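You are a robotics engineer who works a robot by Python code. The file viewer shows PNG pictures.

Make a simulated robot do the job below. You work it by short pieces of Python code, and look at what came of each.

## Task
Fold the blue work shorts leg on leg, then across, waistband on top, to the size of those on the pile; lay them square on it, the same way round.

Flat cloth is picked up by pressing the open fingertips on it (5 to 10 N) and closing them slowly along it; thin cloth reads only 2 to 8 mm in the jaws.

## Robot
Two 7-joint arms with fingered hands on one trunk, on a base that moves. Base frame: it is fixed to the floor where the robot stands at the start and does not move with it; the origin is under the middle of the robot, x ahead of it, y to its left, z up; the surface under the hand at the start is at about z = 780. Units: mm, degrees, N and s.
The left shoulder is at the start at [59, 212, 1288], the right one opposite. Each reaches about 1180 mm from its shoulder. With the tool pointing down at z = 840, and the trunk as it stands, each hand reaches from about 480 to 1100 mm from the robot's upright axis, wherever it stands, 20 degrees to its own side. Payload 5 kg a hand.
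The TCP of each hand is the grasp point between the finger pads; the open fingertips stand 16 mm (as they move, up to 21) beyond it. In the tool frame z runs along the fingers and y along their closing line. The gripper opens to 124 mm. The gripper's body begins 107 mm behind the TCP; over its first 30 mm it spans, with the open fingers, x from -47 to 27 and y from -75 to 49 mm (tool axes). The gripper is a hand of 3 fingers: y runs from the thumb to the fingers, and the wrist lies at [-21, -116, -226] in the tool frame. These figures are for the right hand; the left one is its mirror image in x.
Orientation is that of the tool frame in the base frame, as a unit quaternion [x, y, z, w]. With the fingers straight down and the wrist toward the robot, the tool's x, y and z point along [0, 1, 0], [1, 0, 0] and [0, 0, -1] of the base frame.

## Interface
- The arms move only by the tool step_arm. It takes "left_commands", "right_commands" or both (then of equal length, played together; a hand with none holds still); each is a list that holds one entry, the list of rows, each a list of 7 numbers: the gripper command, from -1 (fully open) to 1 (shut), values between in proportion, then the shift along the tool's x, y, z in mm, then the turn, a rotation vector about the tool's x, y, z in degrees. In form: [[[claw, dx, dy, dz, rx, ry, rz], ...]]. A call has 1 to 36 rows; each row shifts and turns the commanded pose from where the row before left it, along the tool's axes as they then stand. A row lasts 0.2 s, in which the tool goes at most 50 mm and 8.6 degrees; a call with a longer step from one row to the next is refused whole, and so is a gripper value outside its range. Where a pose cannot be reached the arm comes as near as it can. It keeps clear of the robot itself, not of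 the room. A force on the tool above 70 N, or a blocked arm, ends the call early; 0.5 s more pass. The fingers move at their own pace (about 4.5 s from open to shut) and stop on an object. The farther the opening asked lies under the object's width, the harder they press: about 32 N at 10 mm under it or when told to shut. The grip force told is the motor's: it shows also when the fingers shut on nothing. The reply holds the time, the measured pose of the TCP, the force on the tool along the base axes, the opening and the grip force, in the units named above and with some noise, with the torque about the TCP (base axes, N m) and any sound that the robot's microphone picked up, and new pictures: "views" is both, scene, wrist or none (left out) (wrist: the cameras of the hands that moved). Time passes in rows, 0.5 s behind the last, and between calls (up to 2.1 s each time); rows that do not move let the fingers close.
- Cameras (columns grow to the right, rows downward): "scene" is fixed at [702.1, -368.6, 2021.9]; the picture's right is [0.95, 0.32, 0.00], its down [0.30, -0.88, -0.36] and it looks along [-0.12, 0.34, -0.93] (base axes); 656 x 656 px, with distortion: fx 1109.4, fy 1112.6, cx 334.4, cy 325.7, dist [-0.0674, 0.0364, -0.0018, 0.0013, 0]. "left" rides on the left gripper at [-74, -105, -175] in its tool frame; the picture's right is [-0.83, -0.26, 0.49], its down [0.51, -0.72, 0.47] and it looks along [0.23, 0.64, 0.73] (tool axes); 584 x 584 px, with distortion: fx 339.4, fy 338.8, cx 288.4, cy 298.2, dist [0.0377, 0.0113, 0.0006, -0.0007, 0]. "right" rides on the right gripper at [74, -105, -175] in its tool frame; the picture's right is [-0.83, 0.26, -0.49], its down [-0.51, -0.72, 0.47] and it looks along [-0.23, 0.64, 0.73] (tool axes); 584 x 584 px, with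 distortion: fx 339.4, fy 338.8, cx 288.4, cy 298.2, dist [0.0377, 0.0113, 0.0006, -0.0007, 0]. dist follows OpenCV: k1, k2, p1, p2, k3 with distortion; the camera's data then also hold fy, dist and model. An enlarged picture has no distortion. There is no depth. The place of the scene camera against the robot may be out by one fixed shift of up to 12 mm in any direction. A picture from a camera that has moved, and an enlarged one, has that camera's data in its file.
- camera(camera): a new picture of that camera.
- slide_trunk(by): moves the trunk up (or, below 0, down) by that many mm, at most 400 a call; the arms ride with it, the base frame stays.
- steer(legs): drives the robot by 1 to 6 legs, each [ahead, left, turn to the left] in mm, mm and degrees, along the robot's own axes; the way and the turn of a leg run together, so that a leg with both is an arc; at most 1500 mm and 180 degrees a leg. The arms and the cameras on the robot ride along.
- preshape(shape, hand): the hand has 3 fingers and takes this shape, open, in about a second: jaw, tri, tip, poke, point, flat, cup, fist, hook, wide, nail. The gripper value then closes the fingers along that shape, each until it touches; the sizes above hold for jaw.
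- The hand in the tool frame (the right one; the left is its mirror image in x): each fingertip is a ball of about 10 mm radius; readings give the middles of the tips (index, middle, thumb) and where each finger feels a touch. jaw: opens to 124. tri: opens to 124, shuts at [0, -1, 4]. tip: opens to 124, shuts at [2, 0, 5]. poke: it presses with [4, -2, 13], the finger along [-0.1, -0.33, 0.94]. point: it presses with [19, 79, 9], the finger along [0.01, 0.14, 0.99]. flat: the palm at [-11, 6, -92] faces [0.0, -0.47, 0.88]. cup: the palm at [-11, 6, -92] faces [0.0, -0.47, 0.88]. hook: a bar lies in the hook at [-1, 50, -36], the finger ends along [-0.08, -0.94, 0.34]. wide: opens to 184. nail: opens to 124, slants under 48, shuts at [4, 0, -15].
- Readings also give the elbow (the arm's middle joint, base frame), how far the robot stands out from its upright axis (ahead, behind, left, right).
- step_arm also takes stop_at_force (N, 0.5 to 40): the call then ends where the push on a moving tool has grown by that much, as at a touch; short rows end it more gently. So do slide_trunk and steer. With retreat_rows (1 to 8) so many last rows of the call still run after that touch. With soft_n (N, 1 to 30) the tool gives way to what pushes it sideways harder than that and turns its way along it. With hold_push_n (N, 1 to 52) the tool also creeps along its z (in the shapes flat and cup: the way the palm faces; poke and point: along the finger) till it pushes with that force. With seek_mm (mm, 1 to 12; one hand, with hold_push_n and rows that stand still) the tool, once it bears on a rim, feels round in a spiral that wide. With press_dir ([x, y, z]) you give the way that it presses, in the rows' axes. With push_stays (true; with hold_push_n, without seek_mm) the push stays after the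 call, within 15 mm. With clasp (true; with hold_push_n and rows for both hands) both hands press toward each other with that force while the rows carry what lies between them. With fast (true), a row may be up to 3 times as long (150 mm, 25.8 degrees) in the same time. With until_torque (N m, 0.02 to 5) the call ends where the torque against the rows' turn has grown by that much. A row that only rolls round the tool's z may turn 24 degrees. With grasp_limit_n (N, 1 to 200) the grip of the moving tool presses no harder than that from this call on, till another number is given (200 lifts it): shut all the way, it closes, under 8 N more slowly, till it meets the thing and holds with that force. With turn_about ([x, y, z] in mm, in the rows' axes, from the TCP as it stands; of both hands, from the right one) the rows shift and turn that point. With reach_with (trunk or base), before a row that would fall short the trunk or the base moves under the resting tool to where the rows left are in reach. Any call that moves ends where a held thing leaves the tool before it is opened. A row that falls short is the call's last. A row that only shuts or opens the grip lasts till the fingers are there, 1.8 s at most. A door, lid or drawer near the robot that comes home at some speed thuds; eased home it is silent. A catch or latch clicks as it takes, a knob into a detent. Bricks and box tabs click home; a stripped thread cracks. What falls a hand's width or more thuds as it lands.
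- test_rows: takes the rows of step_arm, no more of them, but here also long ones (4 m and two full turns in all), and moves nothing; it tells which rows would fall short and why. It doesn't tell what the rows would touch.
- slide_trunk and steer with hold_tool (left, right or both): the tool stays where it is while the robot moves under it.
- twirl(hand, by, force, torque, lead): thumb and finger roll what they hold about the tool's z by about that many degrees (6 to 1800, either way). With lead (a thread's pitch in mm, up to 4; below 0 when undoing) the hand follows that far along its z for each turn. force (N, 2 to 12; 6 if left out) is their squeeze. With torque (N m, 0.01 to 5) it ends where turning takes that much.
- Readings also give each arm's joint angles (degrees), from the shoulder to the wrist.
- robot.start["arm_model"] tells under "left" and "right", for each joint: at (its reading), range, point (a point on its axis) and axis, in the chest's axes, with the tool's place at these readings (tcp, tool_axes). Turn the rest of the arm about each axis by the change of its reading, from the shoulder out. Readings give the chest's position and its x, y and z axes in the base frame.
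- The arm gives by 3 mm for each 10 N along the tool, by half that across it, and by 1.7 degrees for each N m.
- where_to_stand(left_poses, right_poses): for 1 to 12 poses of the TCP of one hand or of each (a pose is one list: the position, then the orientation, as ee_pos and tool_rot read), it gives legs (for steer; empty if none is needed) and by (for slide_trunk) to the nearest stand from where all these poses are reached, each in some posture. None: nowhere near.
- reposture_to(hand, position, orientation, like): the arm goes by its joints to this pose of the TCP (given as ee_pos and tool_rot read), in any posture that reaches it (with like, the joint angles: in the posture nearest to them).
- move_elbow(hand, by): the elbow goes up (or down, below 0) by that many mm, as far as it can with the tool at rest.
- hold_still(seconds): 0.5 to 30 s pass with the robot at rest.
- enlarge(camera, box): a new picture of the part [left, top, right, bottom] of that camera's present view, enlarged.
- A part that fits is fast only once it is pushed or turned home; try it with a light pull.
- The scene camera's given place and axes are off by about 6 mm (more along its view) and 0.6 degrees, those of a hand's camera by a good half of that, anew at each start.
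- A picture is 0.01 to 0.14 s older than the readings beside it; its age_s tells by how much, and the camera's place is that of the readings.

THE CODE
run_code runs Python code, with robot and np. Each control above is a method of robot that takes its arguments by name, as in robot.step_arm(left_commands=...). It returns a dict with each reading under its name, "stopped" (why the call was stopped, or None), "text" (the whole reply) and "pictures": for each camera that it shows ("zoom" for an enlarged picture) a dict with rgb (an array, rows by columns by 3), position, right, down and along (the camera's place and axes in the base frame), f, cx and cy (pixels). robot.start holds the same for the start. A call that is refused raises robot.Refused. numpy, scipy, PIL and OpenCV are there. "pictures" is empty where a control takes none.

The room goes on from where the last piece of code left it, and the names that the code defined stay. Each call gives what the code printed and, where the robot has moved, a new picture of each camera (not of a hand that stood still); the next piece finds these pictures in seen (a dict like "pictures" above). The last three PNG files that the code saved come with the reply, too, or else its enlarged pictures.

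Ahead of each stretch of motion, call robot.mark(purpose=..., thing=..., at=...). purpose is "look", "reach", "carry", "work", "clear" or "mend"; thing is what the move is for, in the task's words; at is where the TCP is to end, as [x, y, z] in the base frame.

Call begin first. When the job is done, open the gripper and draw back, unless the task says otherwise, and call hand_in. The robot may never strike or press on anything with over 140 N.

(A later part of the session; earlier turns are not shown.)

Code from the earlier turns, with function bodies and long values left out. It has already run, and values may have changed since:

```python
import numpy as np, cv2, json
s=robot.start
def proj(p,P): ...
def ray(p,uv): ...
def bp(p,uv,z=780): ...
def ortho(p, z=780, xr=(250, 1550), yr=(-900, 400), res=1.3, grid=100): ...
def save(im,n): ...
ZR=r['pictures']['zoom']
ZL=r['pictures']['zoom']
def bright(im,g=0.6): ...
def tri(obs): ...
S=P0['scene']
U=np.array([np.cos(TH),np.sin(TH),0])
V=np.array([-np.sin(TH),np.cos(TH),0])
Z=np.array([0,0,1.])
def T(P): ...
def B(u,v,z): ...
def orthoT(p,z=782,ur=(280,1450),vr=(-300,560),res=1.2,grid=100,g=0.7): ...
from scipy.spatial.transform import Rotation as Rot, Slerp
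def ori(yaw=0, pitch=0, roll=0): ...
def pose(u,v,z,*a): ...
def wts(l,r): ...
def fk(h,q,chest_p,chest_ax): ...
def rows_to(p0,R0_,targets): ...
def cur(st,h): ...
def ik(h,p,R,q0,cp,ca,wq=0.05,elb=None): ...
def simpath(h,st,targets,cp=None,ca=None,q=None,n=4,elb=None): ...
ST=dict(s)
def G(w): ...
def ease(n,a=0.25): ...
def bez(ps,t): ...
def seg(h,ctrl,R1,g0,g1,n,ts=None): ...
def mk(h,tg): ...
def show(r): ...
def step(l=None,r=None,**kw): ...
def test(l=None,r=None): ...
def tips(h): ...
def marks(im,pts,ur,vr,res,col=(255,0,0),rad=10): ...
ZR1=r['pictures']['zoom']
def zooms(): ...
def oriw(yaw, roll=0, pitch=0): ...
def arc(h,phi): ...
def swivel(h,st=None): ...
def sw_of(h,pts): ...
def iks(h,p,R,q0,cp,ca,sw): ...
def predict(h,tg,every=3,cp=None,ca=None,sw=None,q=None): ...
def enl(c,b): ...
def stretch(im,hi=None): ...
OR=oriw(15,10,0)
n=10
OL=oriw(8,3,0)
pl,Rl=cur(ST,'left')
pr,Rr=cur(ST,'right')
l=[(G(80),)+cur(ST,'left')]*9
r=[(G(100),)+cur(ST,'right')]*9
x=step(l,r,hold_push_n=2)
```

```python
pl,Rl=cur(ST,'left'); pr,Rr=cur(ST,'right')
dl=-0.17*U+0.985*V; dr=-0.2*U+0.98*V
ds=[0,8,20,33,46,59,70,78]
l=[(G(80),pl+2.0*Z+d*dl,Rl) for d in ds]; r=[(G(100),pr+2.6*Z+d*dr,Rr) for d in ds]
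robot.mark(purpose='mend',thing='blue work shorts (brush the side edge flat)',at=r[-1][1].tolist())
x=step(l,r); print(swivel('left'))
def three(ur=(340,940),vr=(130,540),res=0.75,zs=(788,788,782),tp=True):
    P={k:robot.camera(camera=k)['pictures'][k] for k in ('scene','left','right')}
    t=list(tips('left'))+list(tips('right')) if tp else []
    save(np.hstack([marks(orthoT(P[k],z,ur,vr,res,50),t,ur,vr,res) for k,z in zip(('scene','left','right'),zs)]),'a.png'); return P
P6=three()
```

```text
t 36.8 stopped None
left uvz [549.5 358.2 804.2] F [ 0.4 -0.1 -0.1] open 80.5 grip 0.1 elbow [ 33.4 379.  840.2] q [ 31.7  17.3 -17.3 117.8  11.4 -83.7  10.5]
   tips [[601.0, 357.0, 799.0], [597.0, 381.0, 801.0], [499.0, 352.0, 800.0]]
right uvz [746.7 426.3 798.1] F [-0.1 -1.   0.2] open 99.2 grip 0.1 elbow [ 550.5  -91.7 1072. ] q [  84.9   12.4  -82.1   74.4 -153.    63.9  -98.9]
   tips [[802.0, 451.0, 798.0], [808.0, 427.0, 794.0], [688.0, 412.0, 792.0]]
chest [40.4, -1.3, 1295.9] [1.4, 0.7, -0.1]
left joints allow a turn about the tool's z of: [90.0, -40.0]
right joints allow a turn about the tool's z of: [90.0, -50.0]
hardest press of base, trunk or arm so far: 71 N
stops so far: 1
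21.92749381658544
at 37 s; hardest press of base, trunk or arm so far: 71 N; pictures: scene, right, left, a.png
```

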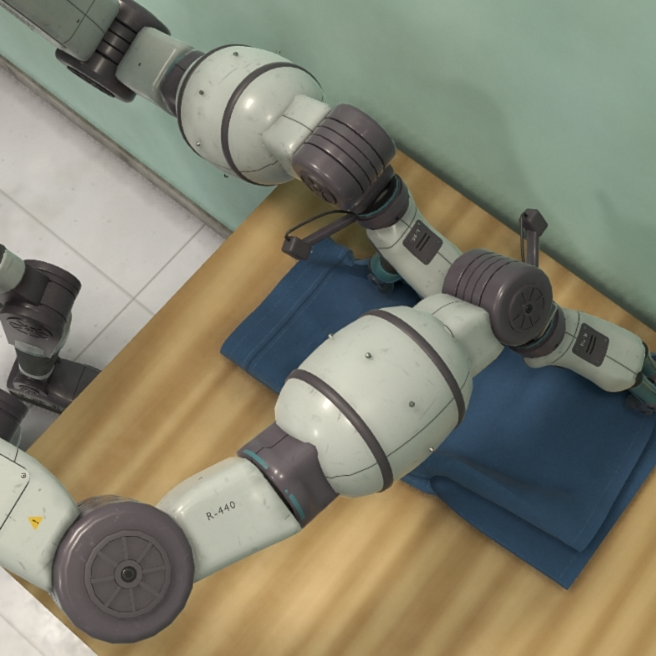

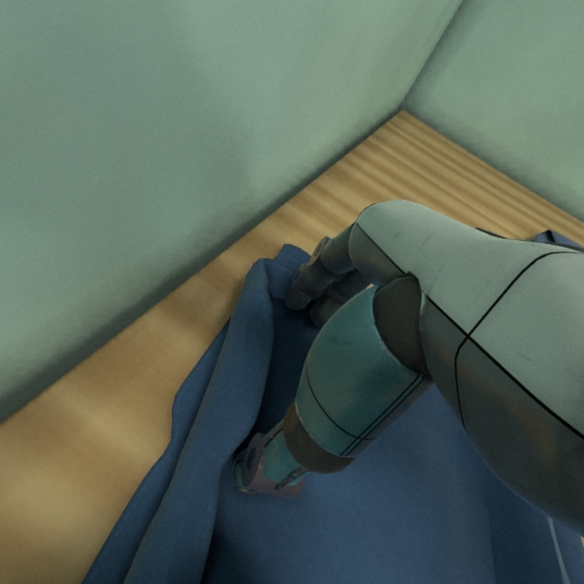

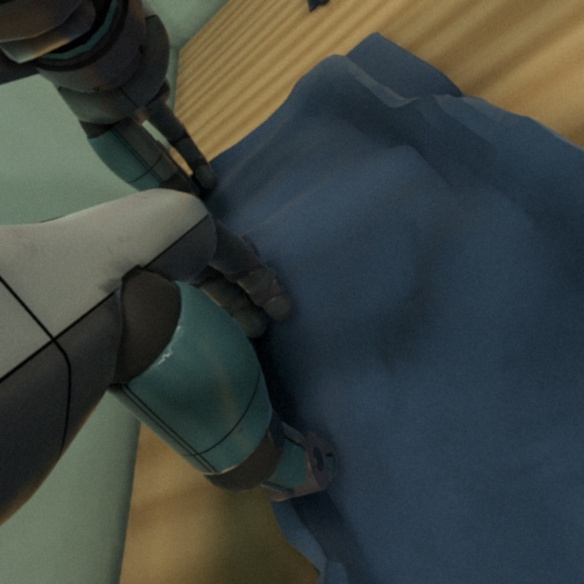

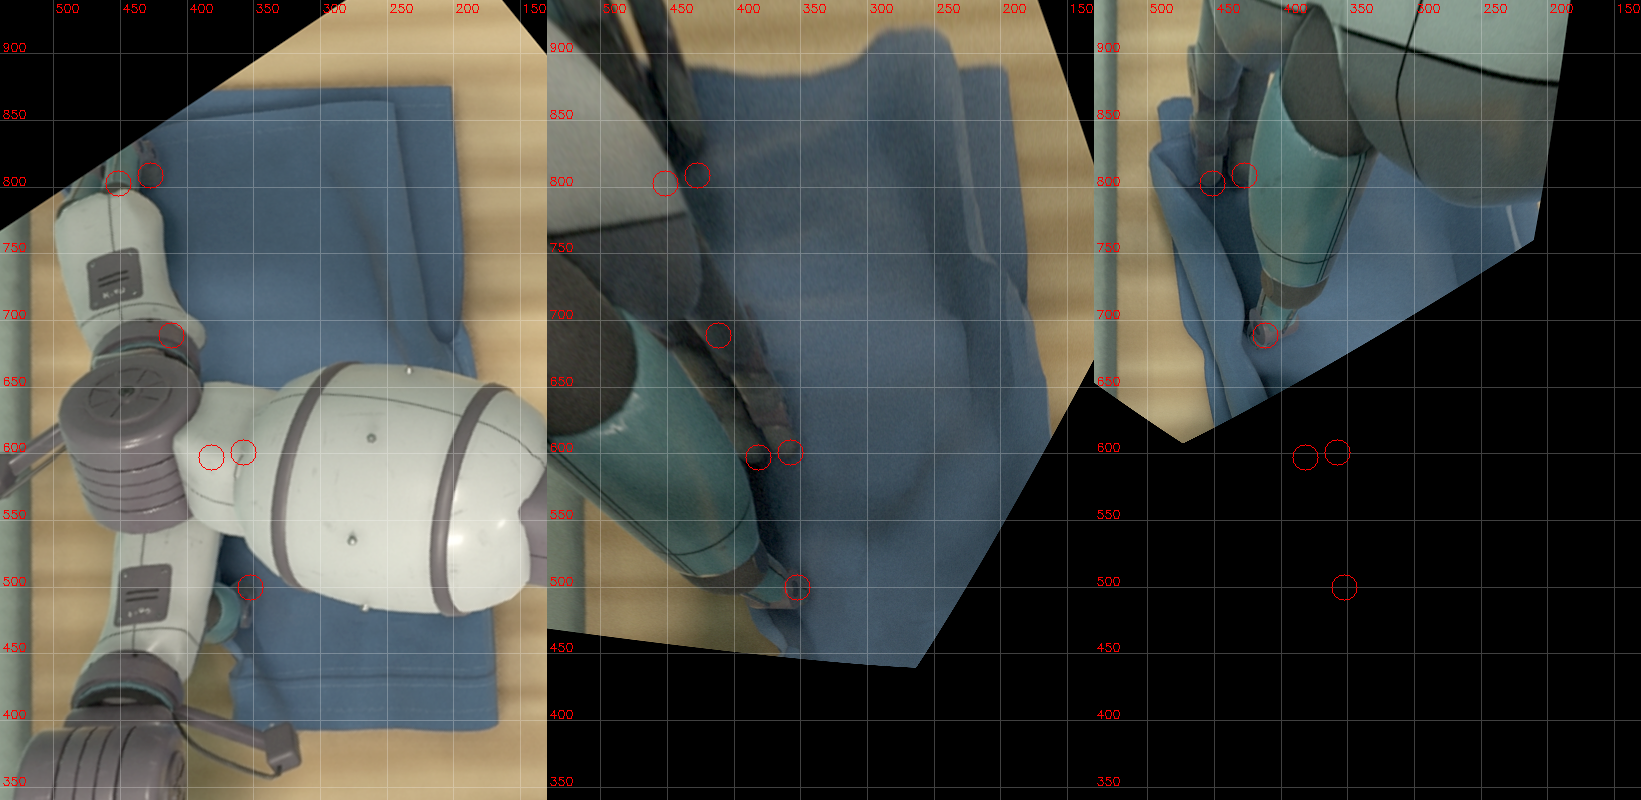

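```python
pl,Rl=cur(ST,'left'); pr,Rr=cur(ST,'right')
ds=[7,17,27,34,38]; zs=[1,3,6,11,18]
Rr2=oriw(15,15,0); sl=Slerp([0,1],Rot.concatenate([Rr,Rr2]))
l=[(G(80),pl+z*Z+d*dl,Rl) for d,z in zip(ds,zs)]; r=[(G(100),pr+z*Z+d*dr,sl((k+1)/5)) for k,(d,z) in enumerate(zip(ds,zs))]
print(predict('left',l,4,sw=25),predict('right',r,4))
robot.mark(purpose='mend',thing='blue work shorts (brush the side edge flat)',at=r[-1][1].tolist())
x=step(l,r); print(swivel('left'))
P7=three()
```

```text
left [548.3 365.1 805.2] e 0.0 sw 25 elb [ 29.9 398.8 846.8] wr [ 430.9  358.2 1030.8] q4,6 [117.8 -83.1] maxv 491
left [543.1 395.7 822.2] e 0.0 sw 25 elb [ 29.6 406.6 850. ] wr [ 425.6  388.7 1047.8] q4,6 [118.3 -84.5] maxv 499
right [745.3 433.2 799.1] e 0.0 sw 72 elb [ 549.6  -88.8 1071.9] wr [ 639.4  340.8 1011.1] q4,6 [74.1 63. ] maxv 465
right [739.1 463.6 816.1] e 0.0 sw 72 elb [ 549.2  -75.1 1077.3] wr [ 632.8  356.3 1020.8] q4,6 [73.5 60.7] maxv 491
498.556869089347 490.7000589862934
t 38.5 stopped None
left uvz [542.7 395.6 822.6] F [ 0.1 -0.1 -0.3] open 80.5 grip 0.1 elbow [ 30.  402.5 849. ] q [ 32.4  19.9 -14.1 118.3  15.6 -84.6   8.8]
   tips [[594.0, 395.0, 817.0], [590.0, 418.0, 819.0], [493.0, 389.0, 818.0]]
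right uvz [739.4 463.5 815.4] F [-0.  -0.4 -0.5] open 99.7 grip 0.0 elbow [ 552.7  -74.9 1086.1] q [  86.8   10.7  -84.6   73.3 -153.    59.9  -93.1]
   tips [[794.0, 487.0, 817.0], [801.0, 464.0, 811.0], [681.0, 450.0, 808.0]]
chest [39.9, -1.5, 1297.0] [1.3, 0.7, -0.1]
left joints allow a turn about the tool's z of: [90.0, -50.0]
right joints allow a turn about the tool's z of: [90.0, -50.0]
hardest press of base, trunk or arm so far: 71 N
stops so far: 1
24.277564080800946
at 38 s; hardest press of base, trunk or arm so far: 71 N; pictures: scene, right, left, a.png
```

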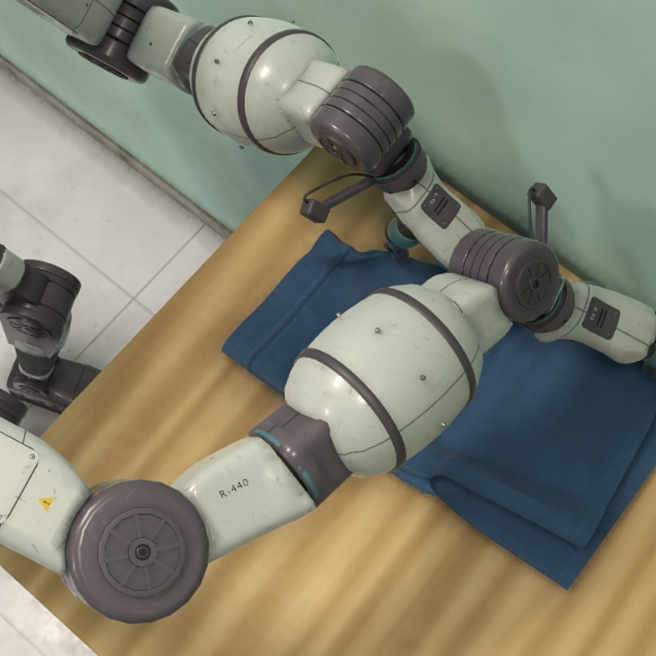

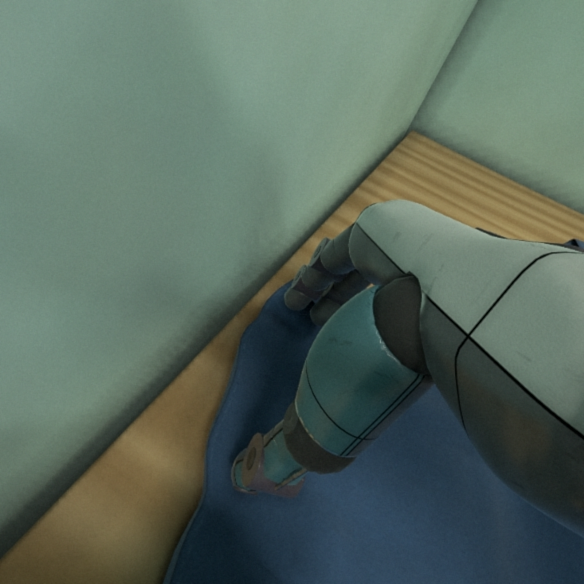

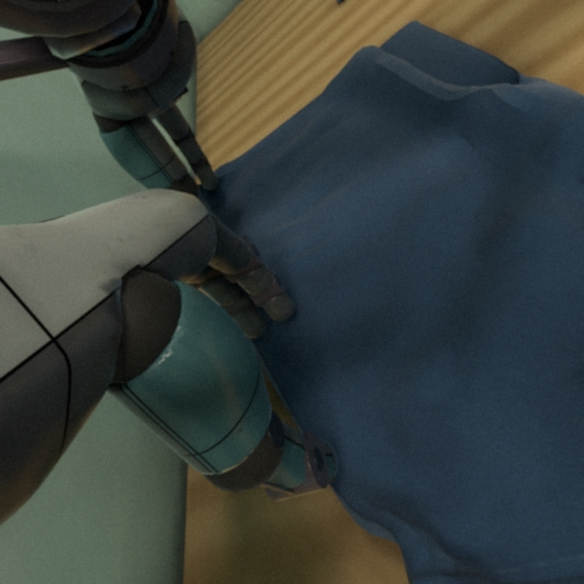

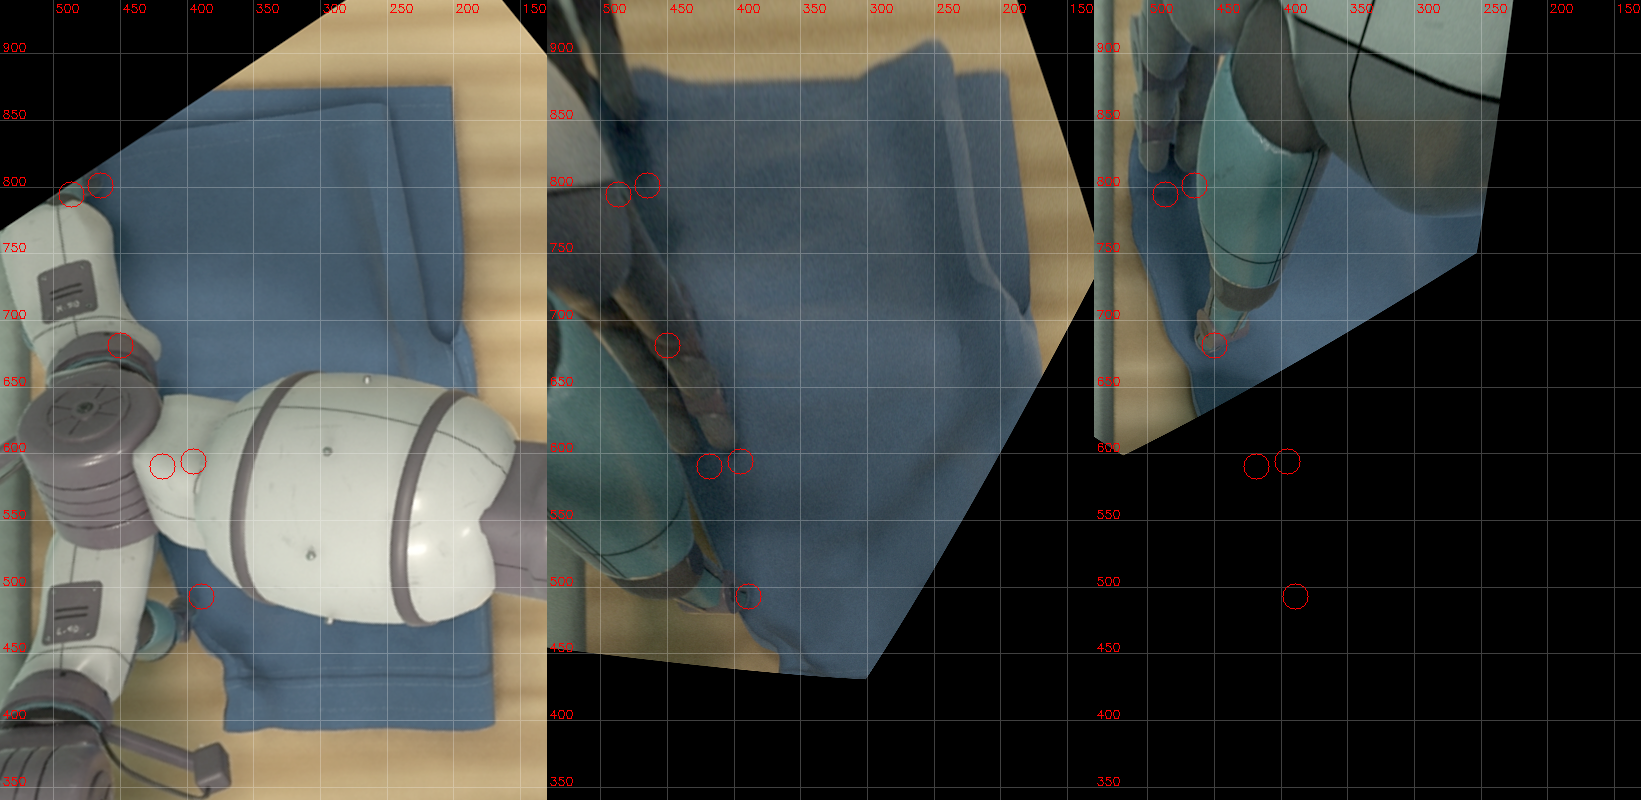

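```python
n=10
OL=oriw(5,0,0); OR=oriw(15,3,0)
l=seg('left',[B(540,385,865),B(530,290,870),B(530,280,830)],OL,G(80),G(80),n)
r=seg('right',[B(740,455,860),B(760,340,865),B(765,325,826)],OR,G(100),G(100),n)
print(predict('left',l,4,sw=25),predict('right',r,4))
x=test(l,r)
if 'every row is in reach' in x['text']:
    robot.mark(purpose='mend',thing='blue work shorts (slide the top leg square)',at=r[-1][1].tolist())
    x=step(l,r); print(swivel('left'))
    P8=three()
```

```text
left [542.3 393.8 827.8] e 0.0 sw 25 elb [ 30.9 407.1 851.7] wr [ 424.8  387.7 1053.4] q4,6 [118.7 -85.1] maxv 499
left [535.3 337.6 857.2] e 0.0 sw 25 elb [ 45.  405.3 852.8] wr [ 417.9  339.7 1082.9] q4,6 [123.5 -90.1] maxv 497
left [530.1 281.7 834.9] e 0.0 sw 25 elb [ 38.1 393.9 847.1] wr [ 412.8  292.2 1060.4] q4,6 [124.1 -88.2] maxv 486
left [530. 280. 830.] e 0.0 sw 25 elb [ 35.7 393.  846.5] wr [ 412.8  291.2 1055.5] q4,6 [123.8 -87.6] maxv 485
right [739.6 461.8 820.9] e 0.0 sw 75 elb [ 553.9  -75.5 1088.8] wr [ 632.4  355.9 1025.8] q4,6 [73.8 60.7] maxv 489
right [750.6 396.7 852. ] e 0.0 sw 75 elb [ 568.8 -124.  1102.3] wr [ 643.8  311.1 1066.5] q4,6 [81.6 68.2] maxv 433
right [764.3 327.5 830.8] e 0.0 sw 75 elb [ 567.8 -168.8 1092.6] wr [ 657.9  263.1 1052.6] q4,6 [84.9 71.1] maxv 381
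right [765. 325. 826.] e 0.0 sw 75 elb [ 567.  -168.7 1090.8] wr [ 658.7  262.7 1048.5] q4,6 [84.6 71.2] maxv 380
500.815253858617 489.10444162378303
left_commands 10 max step 19.3 0.5
right_commands 10 max step 23.3 1.5
every row is in reach
t 41.0 stopped None
left uvz [530.3 280.2 829.8] F [-0.   0.1  0.1] open 80.5 grip 0.0 elbow [ 36.6 353.7 832.9] q [ 30.9  14.6 -21.9 123.7  10.3 -88.9  13.1]
   tips [[581.0, 276.0, 824.0], [579.0, 300.0, 825.0], [480.0, 276.0, 826.0]]
right uvz [765.3 325.2 826.6] F [-0.2 -0.3 -0.2] open 99.7 grip 0.1 elbow [ 579.  -168.7 1120. ] q [  90.4   22.5  -87.4   84.7 -146.3   68.5 -100.8]
   tips [[820.0, 348.0, 823.0], [827.0, 325.0, 822.0], [707.0, 310.0, 823.0]]
chest [40.0, -1.5, 1297.1] [1.4, 0.7, -0.1]
left joints allow a turn about the tool's z of: [110.0, -70.0]
right joints allow a turn about the tool's z of: [120.0, -50.0]
hardest press of base, trunk or arm so far: 71 N
stops so far: 1
18.904421055388266
at 41 s; hardest press of base, trunk or arm so far: 71 N; pictures: scene, right, left, a.png
```

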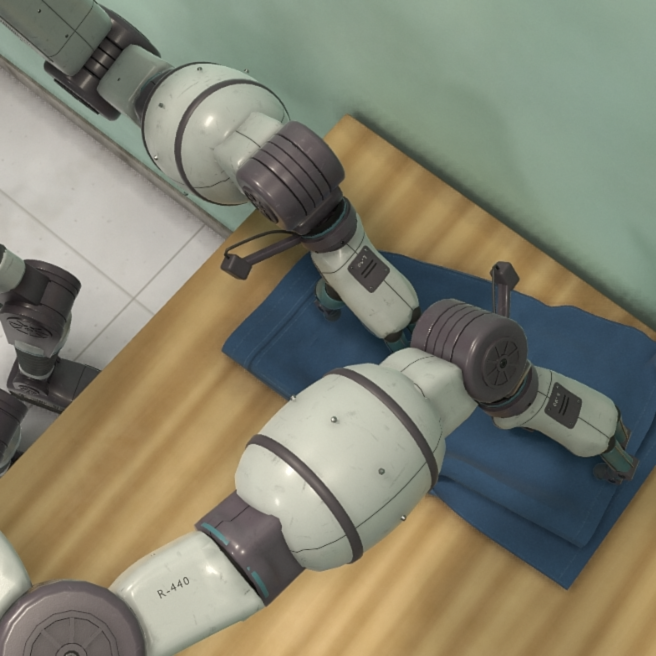

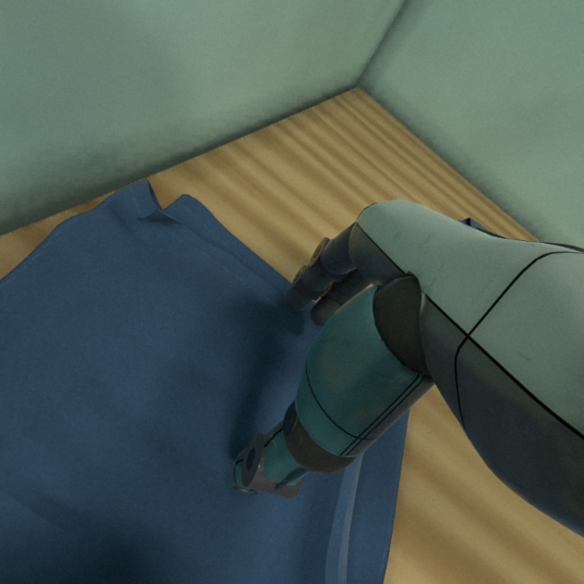

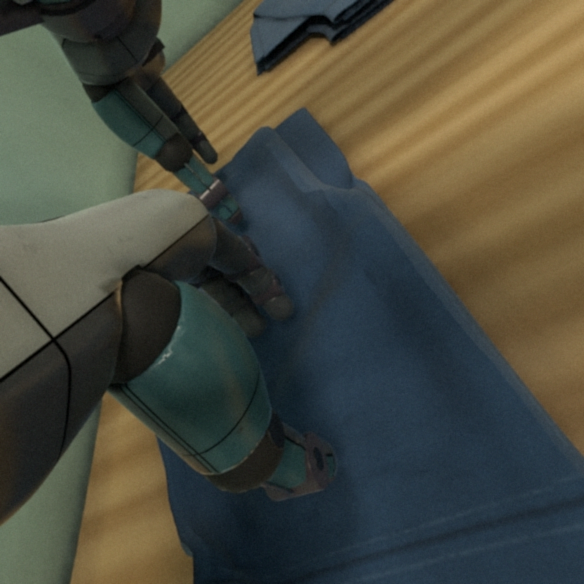

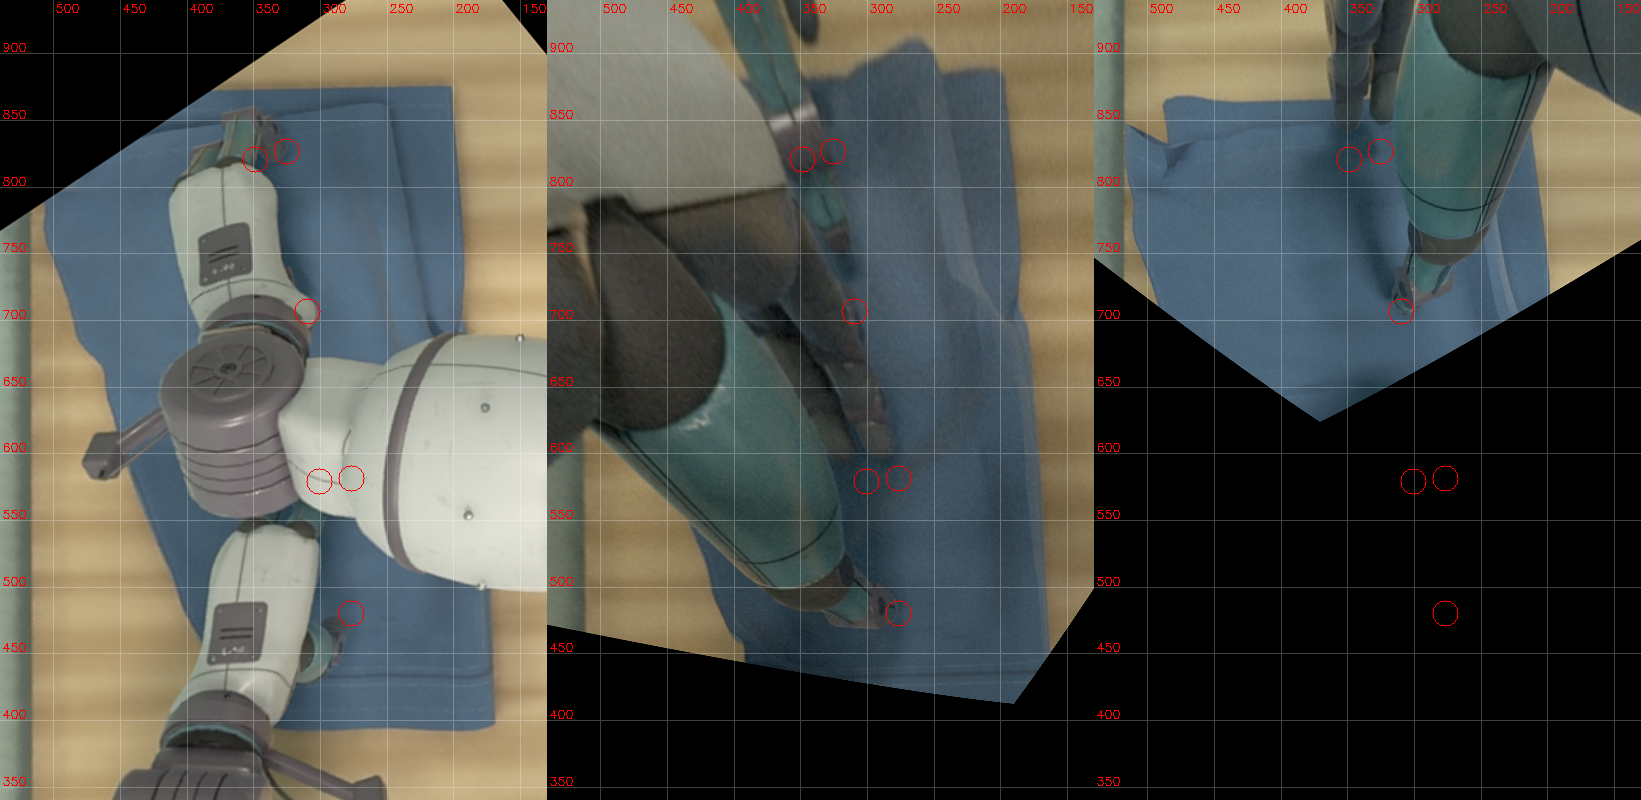

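```python
pl,Rl=cur(ST,'left'); pr,Rr=cur(ST,'right')
n=5
l=seg('left',[np.r_[pl[:2],803.2]],Rl,G(80),G(80),n); r=seg('right',[np.r_[pr[:2],795.8]],Rr,G(100),G(100),n)
robot.mark(purpose='mend',thing='blue work shorts (slide the top leg square)',at=B(780,286,796).tolist())
x=step(l,r)
pl,Rl=cur(ST,'left'); pr,Rr=cur(ST,'right')
n=9
l=seg('left',[pl+5*U-20*V],Rot.from_rotvec(np.radians(-3.4)*Z)*Rl,G(80),G(80),n)
r=seg('right',[pr+15*U-39*V],Rot.from_rotvec(np.radians(-6)*Z)*Rr,G(100),G(100),n)
l=[(G(80),pl,Rl)]*2+l; r=[(G(100),pr,Rr)]*2+r
x=step(l,r,hold_push_n=1.5); print(swivel('left'))
P9=three()
```

```text
t 42.3 stopped None
left uvz [530.5 280.3 803.7] F [ 0.1 -0.3  0.7] open 80.5 grip 0.1 elbow [ 22.8 350.5 829.9] q [ 29.1  14.8 -22.2 121.8   9.5 -85.3  12.9]
   tips [[582.0, 277.0, 798.0], [579.0, 300.0, 799.0], [480.0, 276.0, 800.0]]
right uvz [764.8 325.3 795.8] F [-0.  -0.2  0.5] open 99.7 grip 0.1 elbow [ 573.9 -164.1 1106. ] q [  88.7   21.8  -88.3   82.5 -148.    66.3 -100.1]
   tips [[820.0, 349.0, 792.0], [826.0, 326.0, 791.0], [706.0, 310.0, 792.0]]
chest [39.8, -1.5, 1297.1] [1.4, 0.7, -0.1]
left joints allow a turn about the tool's z of: [110.0, -70.0]
right joints allow a turn about the tool's z of: [120.0, -50.0]
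hardest press of base, trunk or arm so far: 71 N
stops so far: 1
t 45.0 stopped None
left uvz [534.9 260.1 802.2] F [0.2 0.9 2.1] open 80.1 grip 0.1 elbow [ 29.7 346.9 829.9] q [ 29.8  14.2 -23.9 121.2  10.5 -85.1  11.5]
   tips [[584.0, 253.0, 797.0], [584.0, 278.0, 797.0], [484.0, 259.0, 799.0]]
right uvz [779.5 286.3 794.4] F [-1.1  1.7  2.4] open 98.8 grip 0.1 elbow [ 573.8 -189.  1105.1] q [  88.1   24.7  -87.8   84.3 -149.2   69.3  -95.8]
   tips [[837.0, 304.0, 791.0], [842.0, 281.0, 790.0], [719.0, 277.0, 790.0]]
chest [39.5, -1.3, 1297.1] [1.4, 0.7, -0.1]
left joints allow a turn about the tool's z of: [120.0, -70.0]
right joints allow a turn about the tool's z of: [120.0, -50.0]
hardest press of base, trunk or arm so far: 71 N
stops so far: 1
18.561123075695534
at 45 s; hardest press of base, trunk or arm so far: 71 N; pictures: scene, right, left, a.png
```

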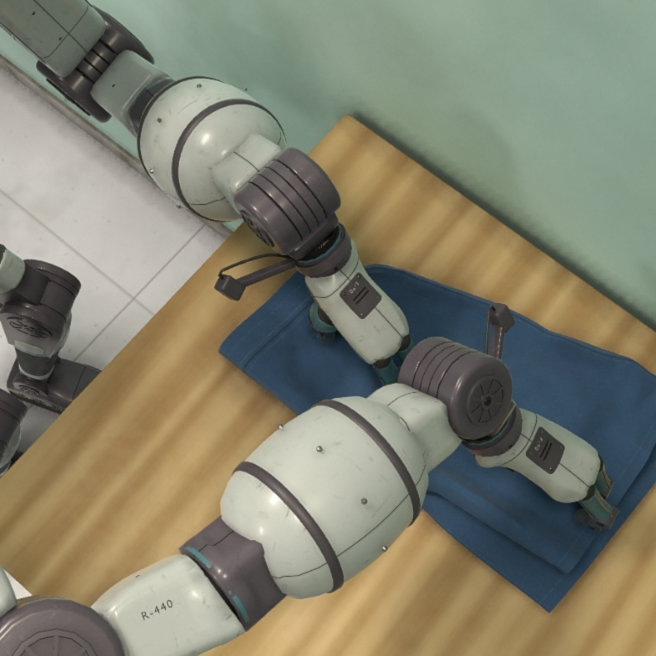

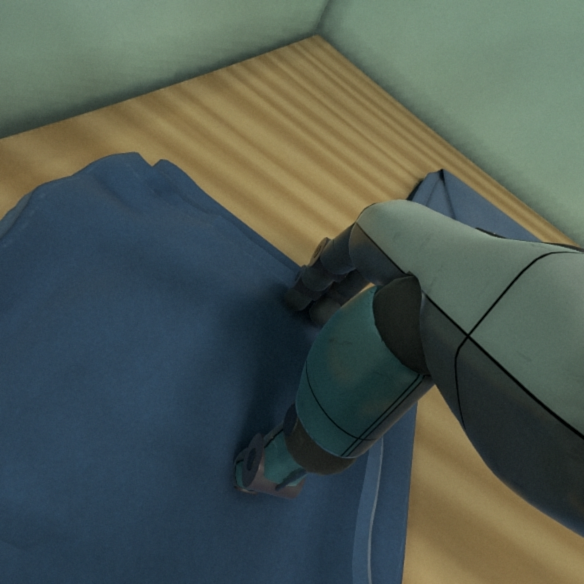

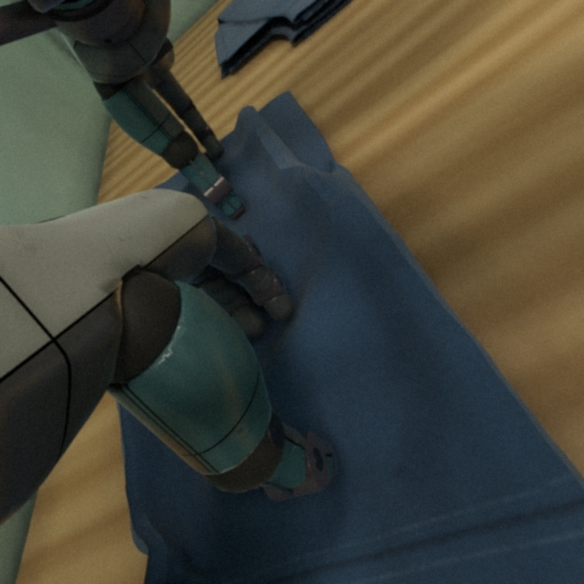

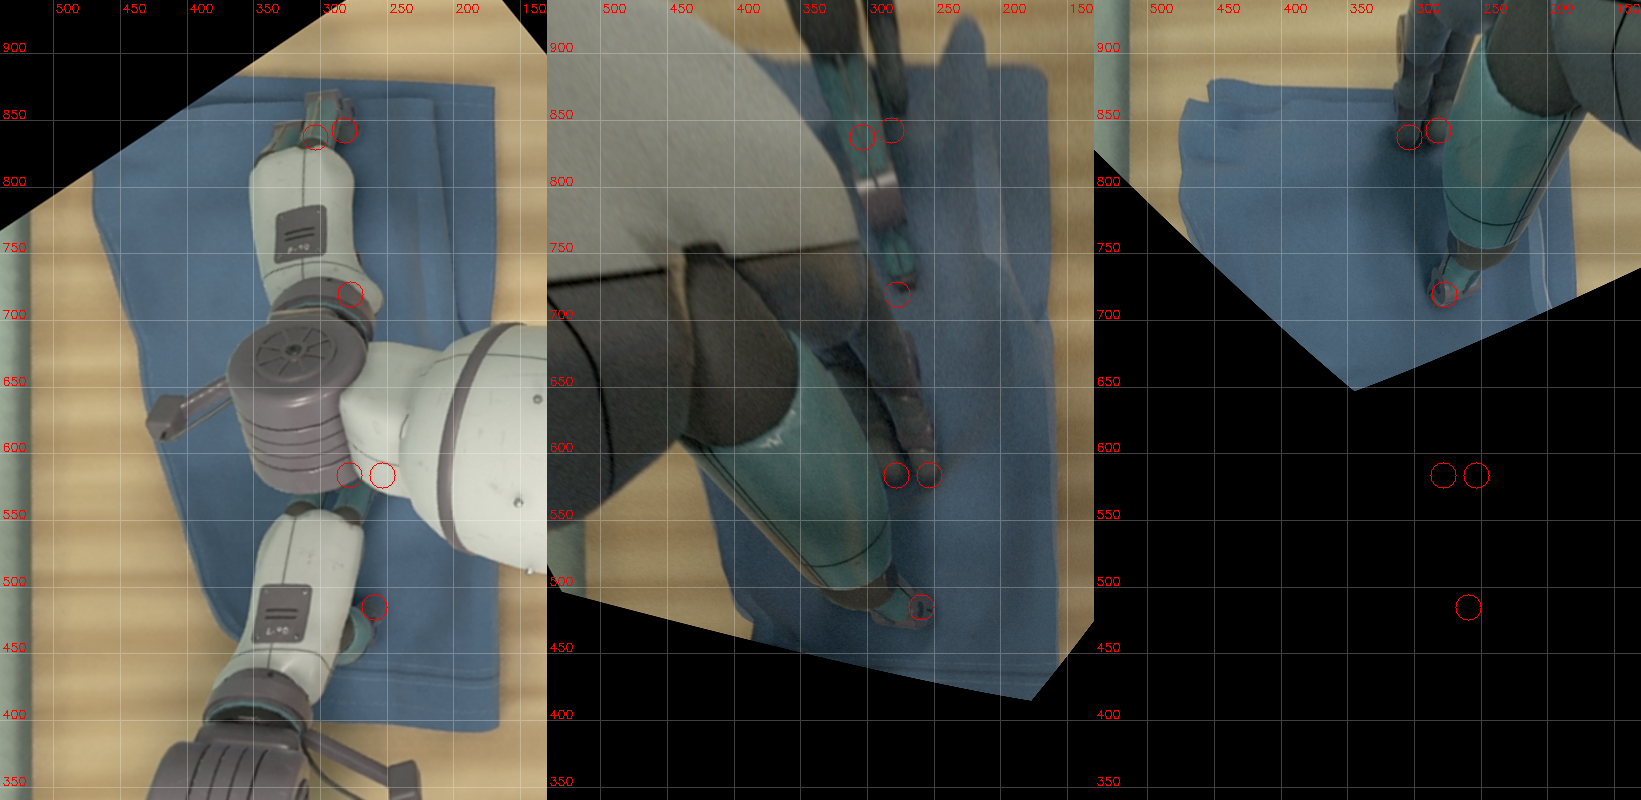

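```python
# pile corners from several views
def px(p,X): return proj(p,X)[0]
obs={
 'near right top':[(ZR,(352,543)),(ZR1,(470,407))],
 'near left top':[(ZR,(112,283)),(ZR1,(54,158))],
 'near left bot':[(ZR,(83,287)),(ZR1,(20,180))],
 'near right bot':[(ZR,(308,549)),(ZR1,(427,430))],
 'cross':[(ZR,(172,213)),(ZR1,(106,77)),(ZL,(497,389))],
}
for n,o in obs.items():
    X,er=tri(o); print(n,T(X),er)
for z in (805,812,818):
    print(z,'far right',T(bp(ZR1,[[558,172]],z))[0],'far left',T(bp(ZR,[[295,55]],z))[0],T(bp(ZL,[[165,223]],z))[0])
print('knee',T(bp(S,[[75,290]],450)),T(bp(S,[[75,290]],520)),'ankle',T(bp(S,[[30,388]],80)))
def chest_at(u,v,hd,dz=0):
    Rz=Rot.from_rotvec(np.radians(hd)*Z)
    return B(u,v,0)+Rz.apply([39.3,-1.4,1296.3+dz]), Rz.apply(np.array(s['chest axes']))
for (bu,bv,hd) in ((180,-100,-21),(180,-60,-15)):
    cp,ca=chest_at(bu,bv,hd); print('stand',bu,bv,hd)
    tl=[(1,B(675,400,802),oriw(0)),(1,B(690,380,950),oriw(0,0,8)),(1,B(780,280,1110),oriw(0,0,15)),(1,B(950,180,1110),oriw(0,0,15)),(1,B(1080,180,970),oriw(0,0,8)),(1,B(1210,180,840),oriw(0,0,5))]
    predict('left',tl,1,cp,ca,sw=25)
    predict('right',[(1,p-215*V,R) for g,p,R in tl],1,cp,ca,sw=70)
print(wts([pose(675,400,802),pose(1150,180,840,0,5)],[pose(675,190,802),pose(1150,-35,840,0,5)]))
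print(wts(None,[pose(1250,-35,840,0,5)]))
print(wts([pose(1150,100,840,0,5)],None))
```

```text
near right top [985.9 -60.8 782.1] [0.5, 0.5]
near left top [982.2 129.6 788.6] [0.2, 0.2]
near left bot [980.3 142.5 770.9] [0.2, 0.2]
near right bot [971.7 -47.3 768.1] [1.0, 1.0]
cross [1032.2  137.8  808.8] [2.9, 7.9, 8.0]
805 far right [1210.5  -52.2  805. ] far left [1222.8  203.6  805. ] [1247.   201.7  805. ]
812 far right [1193.5  -51.5  812. ] far left [1212.9  199.5  812. ] [1235.2  203.5  812. ]
818 far right [1179.   -50.9  818. ] far left [1204.4  196.   818. ] [1225.1  205.1  818. ]
knee [[ 49.9 170.7 450. ]] [[ 82.7 159.  520. ]] ankle [[-50.7  38.2  80. ]]
stand 180 -100 -21
left [675. 400. 802.] e 0.0 sw 25 elb [181.8 280.1 843.4] wr [ 559.2  421.3 1027.5] q4,6 [120.8 -83.4] maxv 491
left [690. 380. 950.] e 0.0 sw 25 elb [221.1 329.8 862.3] wr [ 543.9  401.3 1157.2] q4,6 [131.8 -90.9] maxv 471
left [ 780.  280. 1110.] e 0.0 sw 25 elb [388.  382.1 923. ] wr [ 609.8  301.4 1297.9] q4,6 [ 135.2 -101. ] maxv 474
left [ 950.  180. 1110.] e 0.0 sw 25 elb [518.9 316.  958.7] wr [ 779.8  201.4 1297.9] q4,6 [116.  -94.7] maxv 408
left [1080.  180.  970.] e 0.0 sw 25 elb [551.7 276.6 966.2] wr [ 934.   201.4 1177.2] q4,6 [ 88.3 -78.5] maxv 369
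left [1210.  180.  840.] e 0.0 sw 25 elb [ 632.5  216.1 1037.3] wr [1075.   201.4 1054.6] q4,6 [ 46.4 -54.6] maxv 308
right [675. 185. 802.] e 0.0 sw 70 elb [ 647.3 -270.3 1042.4] wr [ 559.2  163.6 1027.5] q4,6 [102.7  99.6] maxv 279
right [690. 165. 950.] e 0.0 sw 70 elb [ 675.  -275.  1094.9] wr [ 543.9  143.6 1157.2] q4,6 [113.5 112.3] maxv 259
right [ 780.   65. 1110.] e 0.0 sw 73 elb [ 701.6 -374.1 1182.3] wr [ 609.8   43.6 1297.8] q4,6 [121.2 113. ] maxv 159
right [ 950.  -35. 1110.] e 0.0 sw 70 elb [ 676.8 -469.1 1174. ] wr [ 779.8  -56.4 1297.8] q4,6 [108.   93.5] maxv 59
right [1080.  -35.  970.] e 0.0 sw 70 elb [ 681.3 -418.3 1138.8] wr [ 933.9  -56.4 1177.1] q4,6 [80.2 74. ] maxv 59
right [1210.  -35.  840.] e 0.0 sw 70 elb [ 690.2 -259.4 1138.1] wr [1075.   -56.3 1054.5] q4,6 [30.6 47.4] maxv 59
stand 180 -60 -15
left [675. 400. 802.] e 0.0 sw 25 elb [168.7 324.4 842.2] wr [ 559.2  421.3 1027.5] q4,6 [122.4 -82.6] maxv 491
left [690. 380. 950.] e 0.0 sw 25 elb [216.8 370.8 860.1] wr [ 543.9  401.3 1157.2] q4,6 [133.4 -91. ] maxv 471
left [ 780.  280. 1110.] e 0.0 sw 25 elb [398.  407.2 923.5] wr [ 609.8  301.4 1297.9] q4,6 [ 134.9 -102.2] maxv 499
left [ 950.  180. 1110.] e 0.0 sw 25 elb [520.3 334.3 964.3] wr [ 779.8  201.4 1297.9] q4,6 [113.4 -94.5] maxv 426
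left [1080.  180.  970.] e 0.0 sw 25 elb [550.9 296.5 976. ] wr [ 934.   201.4 1177.2] q4,6 [ 84.7 -77.6] maxv 389
left [1210.  180.  840.] e 0.0 sw 25 elb [ 632.8  227.6 1063.3] wr [1075.   201.4 1054.6] q4,6 [ 38.7 -51.3] maxv 320
right [675. 185. 802.] e 0.0 sw 70 elb [ 667.7 -265.9 1036.1] wr [ 559.2  163.6 1027.5] q4,6 [110.3 101.9] maxv 279
right [690. 165. 950.] e 0.0 sw 75 elb [ 708.8 -265.9 1119.8] wr [ 544.   143.6 1157.2] q4,6 [121.1 113. ] maxv 259
right [ 780.   65. 1110.] e 0.0 sw 77 elb [ 718.9 -375.1 1202.7] wr [ 609.8   43.6 1297.8] q4,6 [128.2 113. ] maxv 159
right [ 950.  -35. 1110.] e 0.0 sw 70 elb [ 678.1 -467.8 1168.7] wr [ 779.8  -56.4 1297.8] q4,6 [114.2  94. ] maxv 59
right [1080.  -35.  970.] e 0.0 sw 70 elb [ 685.6 -420.4 1130.7] wr [ 933.9  -56.4 1177.1] q4,6 [87.5 75.2] maxv 59
right [1210.  -35.  840.] e 0.0 sw 70 elb [ 707.  -295.  1117.5] wr [1075.   -56.4 1054.5] q4,6 [46.5 52.4] maxv 59
legs: [[225.0, 75.0, 0.0], [0.0, 0.0, -15.0]]
by: -100.0
legs: [[300.0, 75.0, 0.0]]
by: -100.0
legs: [[300.0, 75.0, 0.0], [0.0, 0.0, -15.0]]
by: -200.0
at 45 s; hardest press of base, trunk or arm so far: 71 N; pictures: scene
```

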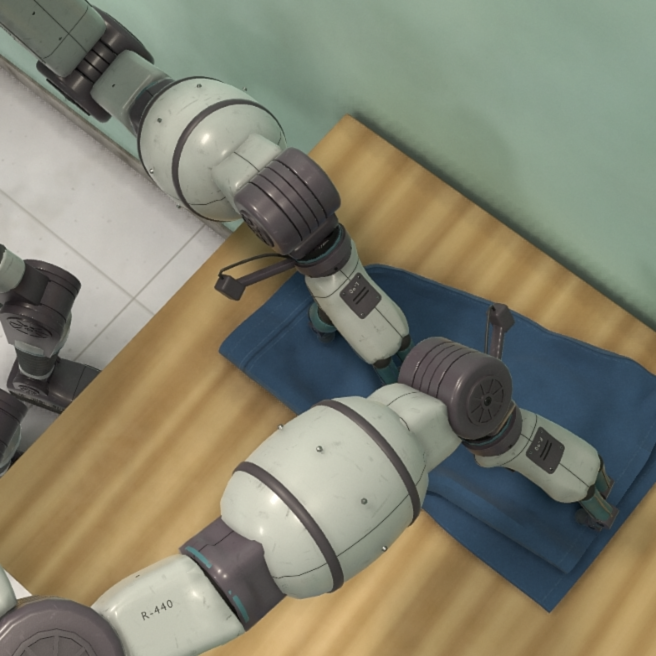

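```python
def segdist(a0,a1,b0,b1):
    t=np.linspace(0,1,15)[:,None]; A=a0+(a1-a0)*t; Bq=b0+(b1-b0)*t
    return np.linalg.norm(A[:,None]-Bq[None],axis=-1).min()
def evalstand(bu,bv,hu,swl=25,swr=60,verbose=True):
    cp,ca=chest_at(bu,bv,hu-21)
    ql=np.array(ST['left_joint angles']); qr=np.array(ST['right_joint angles'])
    tl=[(B(675,400,802),oriw(0)),(B(690,380,950),oriw(0,0,5)),(B(780,280,1110),oriw(0,0,10)),(B(950,180,1110),oriw(0,0,10)),(B(1080,180,970),oriw(0,0,0)),(B(1210,180,840),oriw(0,0,-10))]
    print('stand',bu,bv,hu)
    for p,R in tl:
        ql,el,pl_=iks('left',p,R,ql,cp,ca,swl); qr,er,pr_=iks('right',p-210*V,R,qr,cp,ca,swr)
        d=min(segdist(pl_[3],pl_[5],pr_[3],pr_[5]),segdist(pl_[1],pl_[3],pr_[3],pr_[5]))
        print(T(p),'e',round(el),round(er),'L',ql.round(0),'R',qr.round(0),'sw',round(sw_of('left',pl_)),round(sw_of('right',pr_)),'arms apart',round(d),'Lelb',T(pl_[3]).round(0))
for st in ((400,-400,30),(450,-420,40),(500,-420,50),(400,-420,45)):
    evalstand(*st)
print(wts([pose(675,400,802),pose(900,200,1110,0,10),pose(1210,180,840,0,-10)],[pose(675,190,802),pose(900,-10,1110,0,10),pose(1210,-30,840,0,-10)]))
```

```text
stand 400 -400 30
[675. 400. 802.] e 0 0 L [ 32.  31.  23.  91.  53. -87. -46.] R [  77.  -18.  -90.   76. -158.  111.  -64.] sw 25 60 arms apart 163 Lelb [305.  83. 895.]
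[690. 380. 950.] e 0 0 L [ 36.  35.  24. 101.  60. -94. -35.] R [ 105.  -18.  -99.   87. -127.  113.  -48.] sw 25 90 arms apart 197 Lelb [307. 123. 926.]
[ 780.  280. 1110.] e 0 0 L [ 50.  37.  13. 113.  61. -98. -13.] R [ 126.   -4.  -98.  106. -111.  113.  -45.] sw 25 106 arms apart 242 Lelb [374. 171. 972.]
[ 950.  180. 1110.] e 0 0 L [ 63.  27.  -8. 108.  47. -95.  -4.] R [ 117.   20.  -92.  114. -127.  113.  -63.] sw 25 94 arms apart 251 Lelb [505. 145. 984.]
[1080.  180.  970.] e 0 0 L [ 68.  17. -18.  83.  37. -85. -10.] R [  83.   21.  -63.   99. -155.  108.  -96.] sw 25 60 arms apart 246 Lelb [585. 100. 990.]
[1210.  180.  840.] e 0 0 L [ 86.   3. -26.  31.  34. -66. -21.] R [  82.   19.  -62.   70. -149.   86. -108.] sw 25 60 arms apart 235 Lelb [ 723.   40. 1102.]
stand 450 -420 40
[675. 400. 802.] e 0 0 L [ 40.  30.  13.  86.  54. -87. -50.] R [  81.  -14.  -92.   77. -150.  113.  -54.] sw 25 66 arms apart 152 Lelb [322.  67. 907.]
[690. 380. 950.] e 0 0 L [ 44.  34.  14.  97.  61. -94. -38.] R [ 108.  -14. -102.   88. -120.  113.  -40.] sw 25 95 arms apart 187 Lelb [320. 103. 937.]
[ 780.  280. 1110.] e 0 0 L [ 56.  34.   4. 110.  63. -98. -17.] R [ 130.   -0. -101.  109. -103.  113.  -36.] sw 25 111 arms apart 237 Lelb [378. 145. 980.]
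[ 950.  180. 1110.] e 0 0 L [ 66.  22. -13. 106.  49. -94.  -7.] R [ 125.   24. -100.  120. -117.  113.  -50.] sw 25 102 arms apart 249 Lelb [505. 123. 988.]
[1080.  180.  970.] e 0 0 L [ 70.  12. -23.  82.  39. -85. -13.] R [  82.   31.  -64.  107. -151.  113.  -86.] sw 25 64 arms apart 243 Lelb [589.  79. 994.]
[1210.  180.  840.] e 0 0 L [ 86.  -4. -29.  30.  35. -66. -24.] R [  75.   30.  -56.   83. -150.   93. -101.] sw 25 60 arms apart 231 Lelb [ 731.   21. 1108.]
stand 500 -420 50
[675. 400. 802.] e 0 0 L [ 46.  27.   4.  83.  55. -87. -52.] R [  88.   -9.  -97.   82. -137.  113.  -40.] sw 25 77 arms apart 144 Lelb [336.  56. 914.]
[690. 380. 950.] e 0 0 L [ 50.  31.   4.  94.  62. -94. -41.] R [ 112.   -9. -104.   93. -111.  113.  -30.] sw 25 100 arms apart 180 Lelb [331.  90. 943.]
[ 780.  280. 1110.] e 0 0 L [ 61.  29.  -4. 108.  65. -98. -19.] R [ 133.    4. -105.  113.  -95.  113.  -27.] sw 25 114 arms apart 233 Lelb [384. 130. 984.]
[ 950.  180. 1110.] e 0 0 L [ 68.  16. -19. 106.  51. -94.  -8.] R [ 132.   30. -107.  128. -108.  113.  -38.] sw 25 108 arms apart 248 Lelb [508. 110. 989.]
[1080.  180.  970.] e 0 0 L [ 71.   6. -29.  82.  40. -86. -15.] R [  90.   44.  -75.  118. -139.  113.  -69.] sw 25 77 arms apart 241 Lelb [594.  68. 993.]
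[1210.  180.  840.] e 0 0 L [ 84. -11. -33.  33.  35. -68. -25.] R [  65.   41.  -47.   97. -151.   99.  -95.] sw 25 60 arms apart 230 Lelb [ 734.   15. 1096.]
stand 400 -420 45
[675. 400. 802.] e 0 0 L [ 49.  27.   1.  80.  52. -83. -48.] R [  82.   -5.  -88.   81. -151.  113.  -56.] sw 25 66 arms apart 161 Lelb [297.  80. 923.]
[690. 380. 950.] e 0 0 L [ 54.  30.   1.  91.  58. -90. -37.] R [ 108.   -4. -101.   92. -121.  113.  -41.] sw 25 94 arms apart 191 Lelb [296. 112. 952.]
[ 780.  280. 1110.] e 0 0 L [ 65.  28.  -7. 103.  59. -95. -17.] R [ 129.   10. -103.  111. -106.  113.  -39.] sw 25 109 arms apart 236 Lelb [359. 144. 996.]
[ 950.  180. 1110.] e 0 0 L [ 72.  14. -21.  97.  47. -90.  -8.] R [ 123.   34.  -98.  120. -121.  113.  -56.] sw 25 98 arms apart 248 Lelb [ 484.  111. 1012.]
[1080.  180.  970.] e 0 0 L [ 77.   3. -29.  68.  38. -80. -16.] R [  76.   36.  -54.  106. -155.  112.  -93.] sw 25 60 arms apart 241 Lelb [ 574.   64. 1036.]
[1210.  180.  840.] e 21 0 L [ 95. -15. -34.   9.  41. -50. -29.] R [  74.   35.  -51.   80. -149.   90. -105.] sw 24 60 arms apart 222 Lelb [ 709.  -19. 1180.]
legs: [[375.0, -525.0, 0.0], [0.0, 0.0, 15.0]]
by: -100.0
at 45 s; hardest press of base, trunk or arm so far: 71 N; pictures: scene
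```

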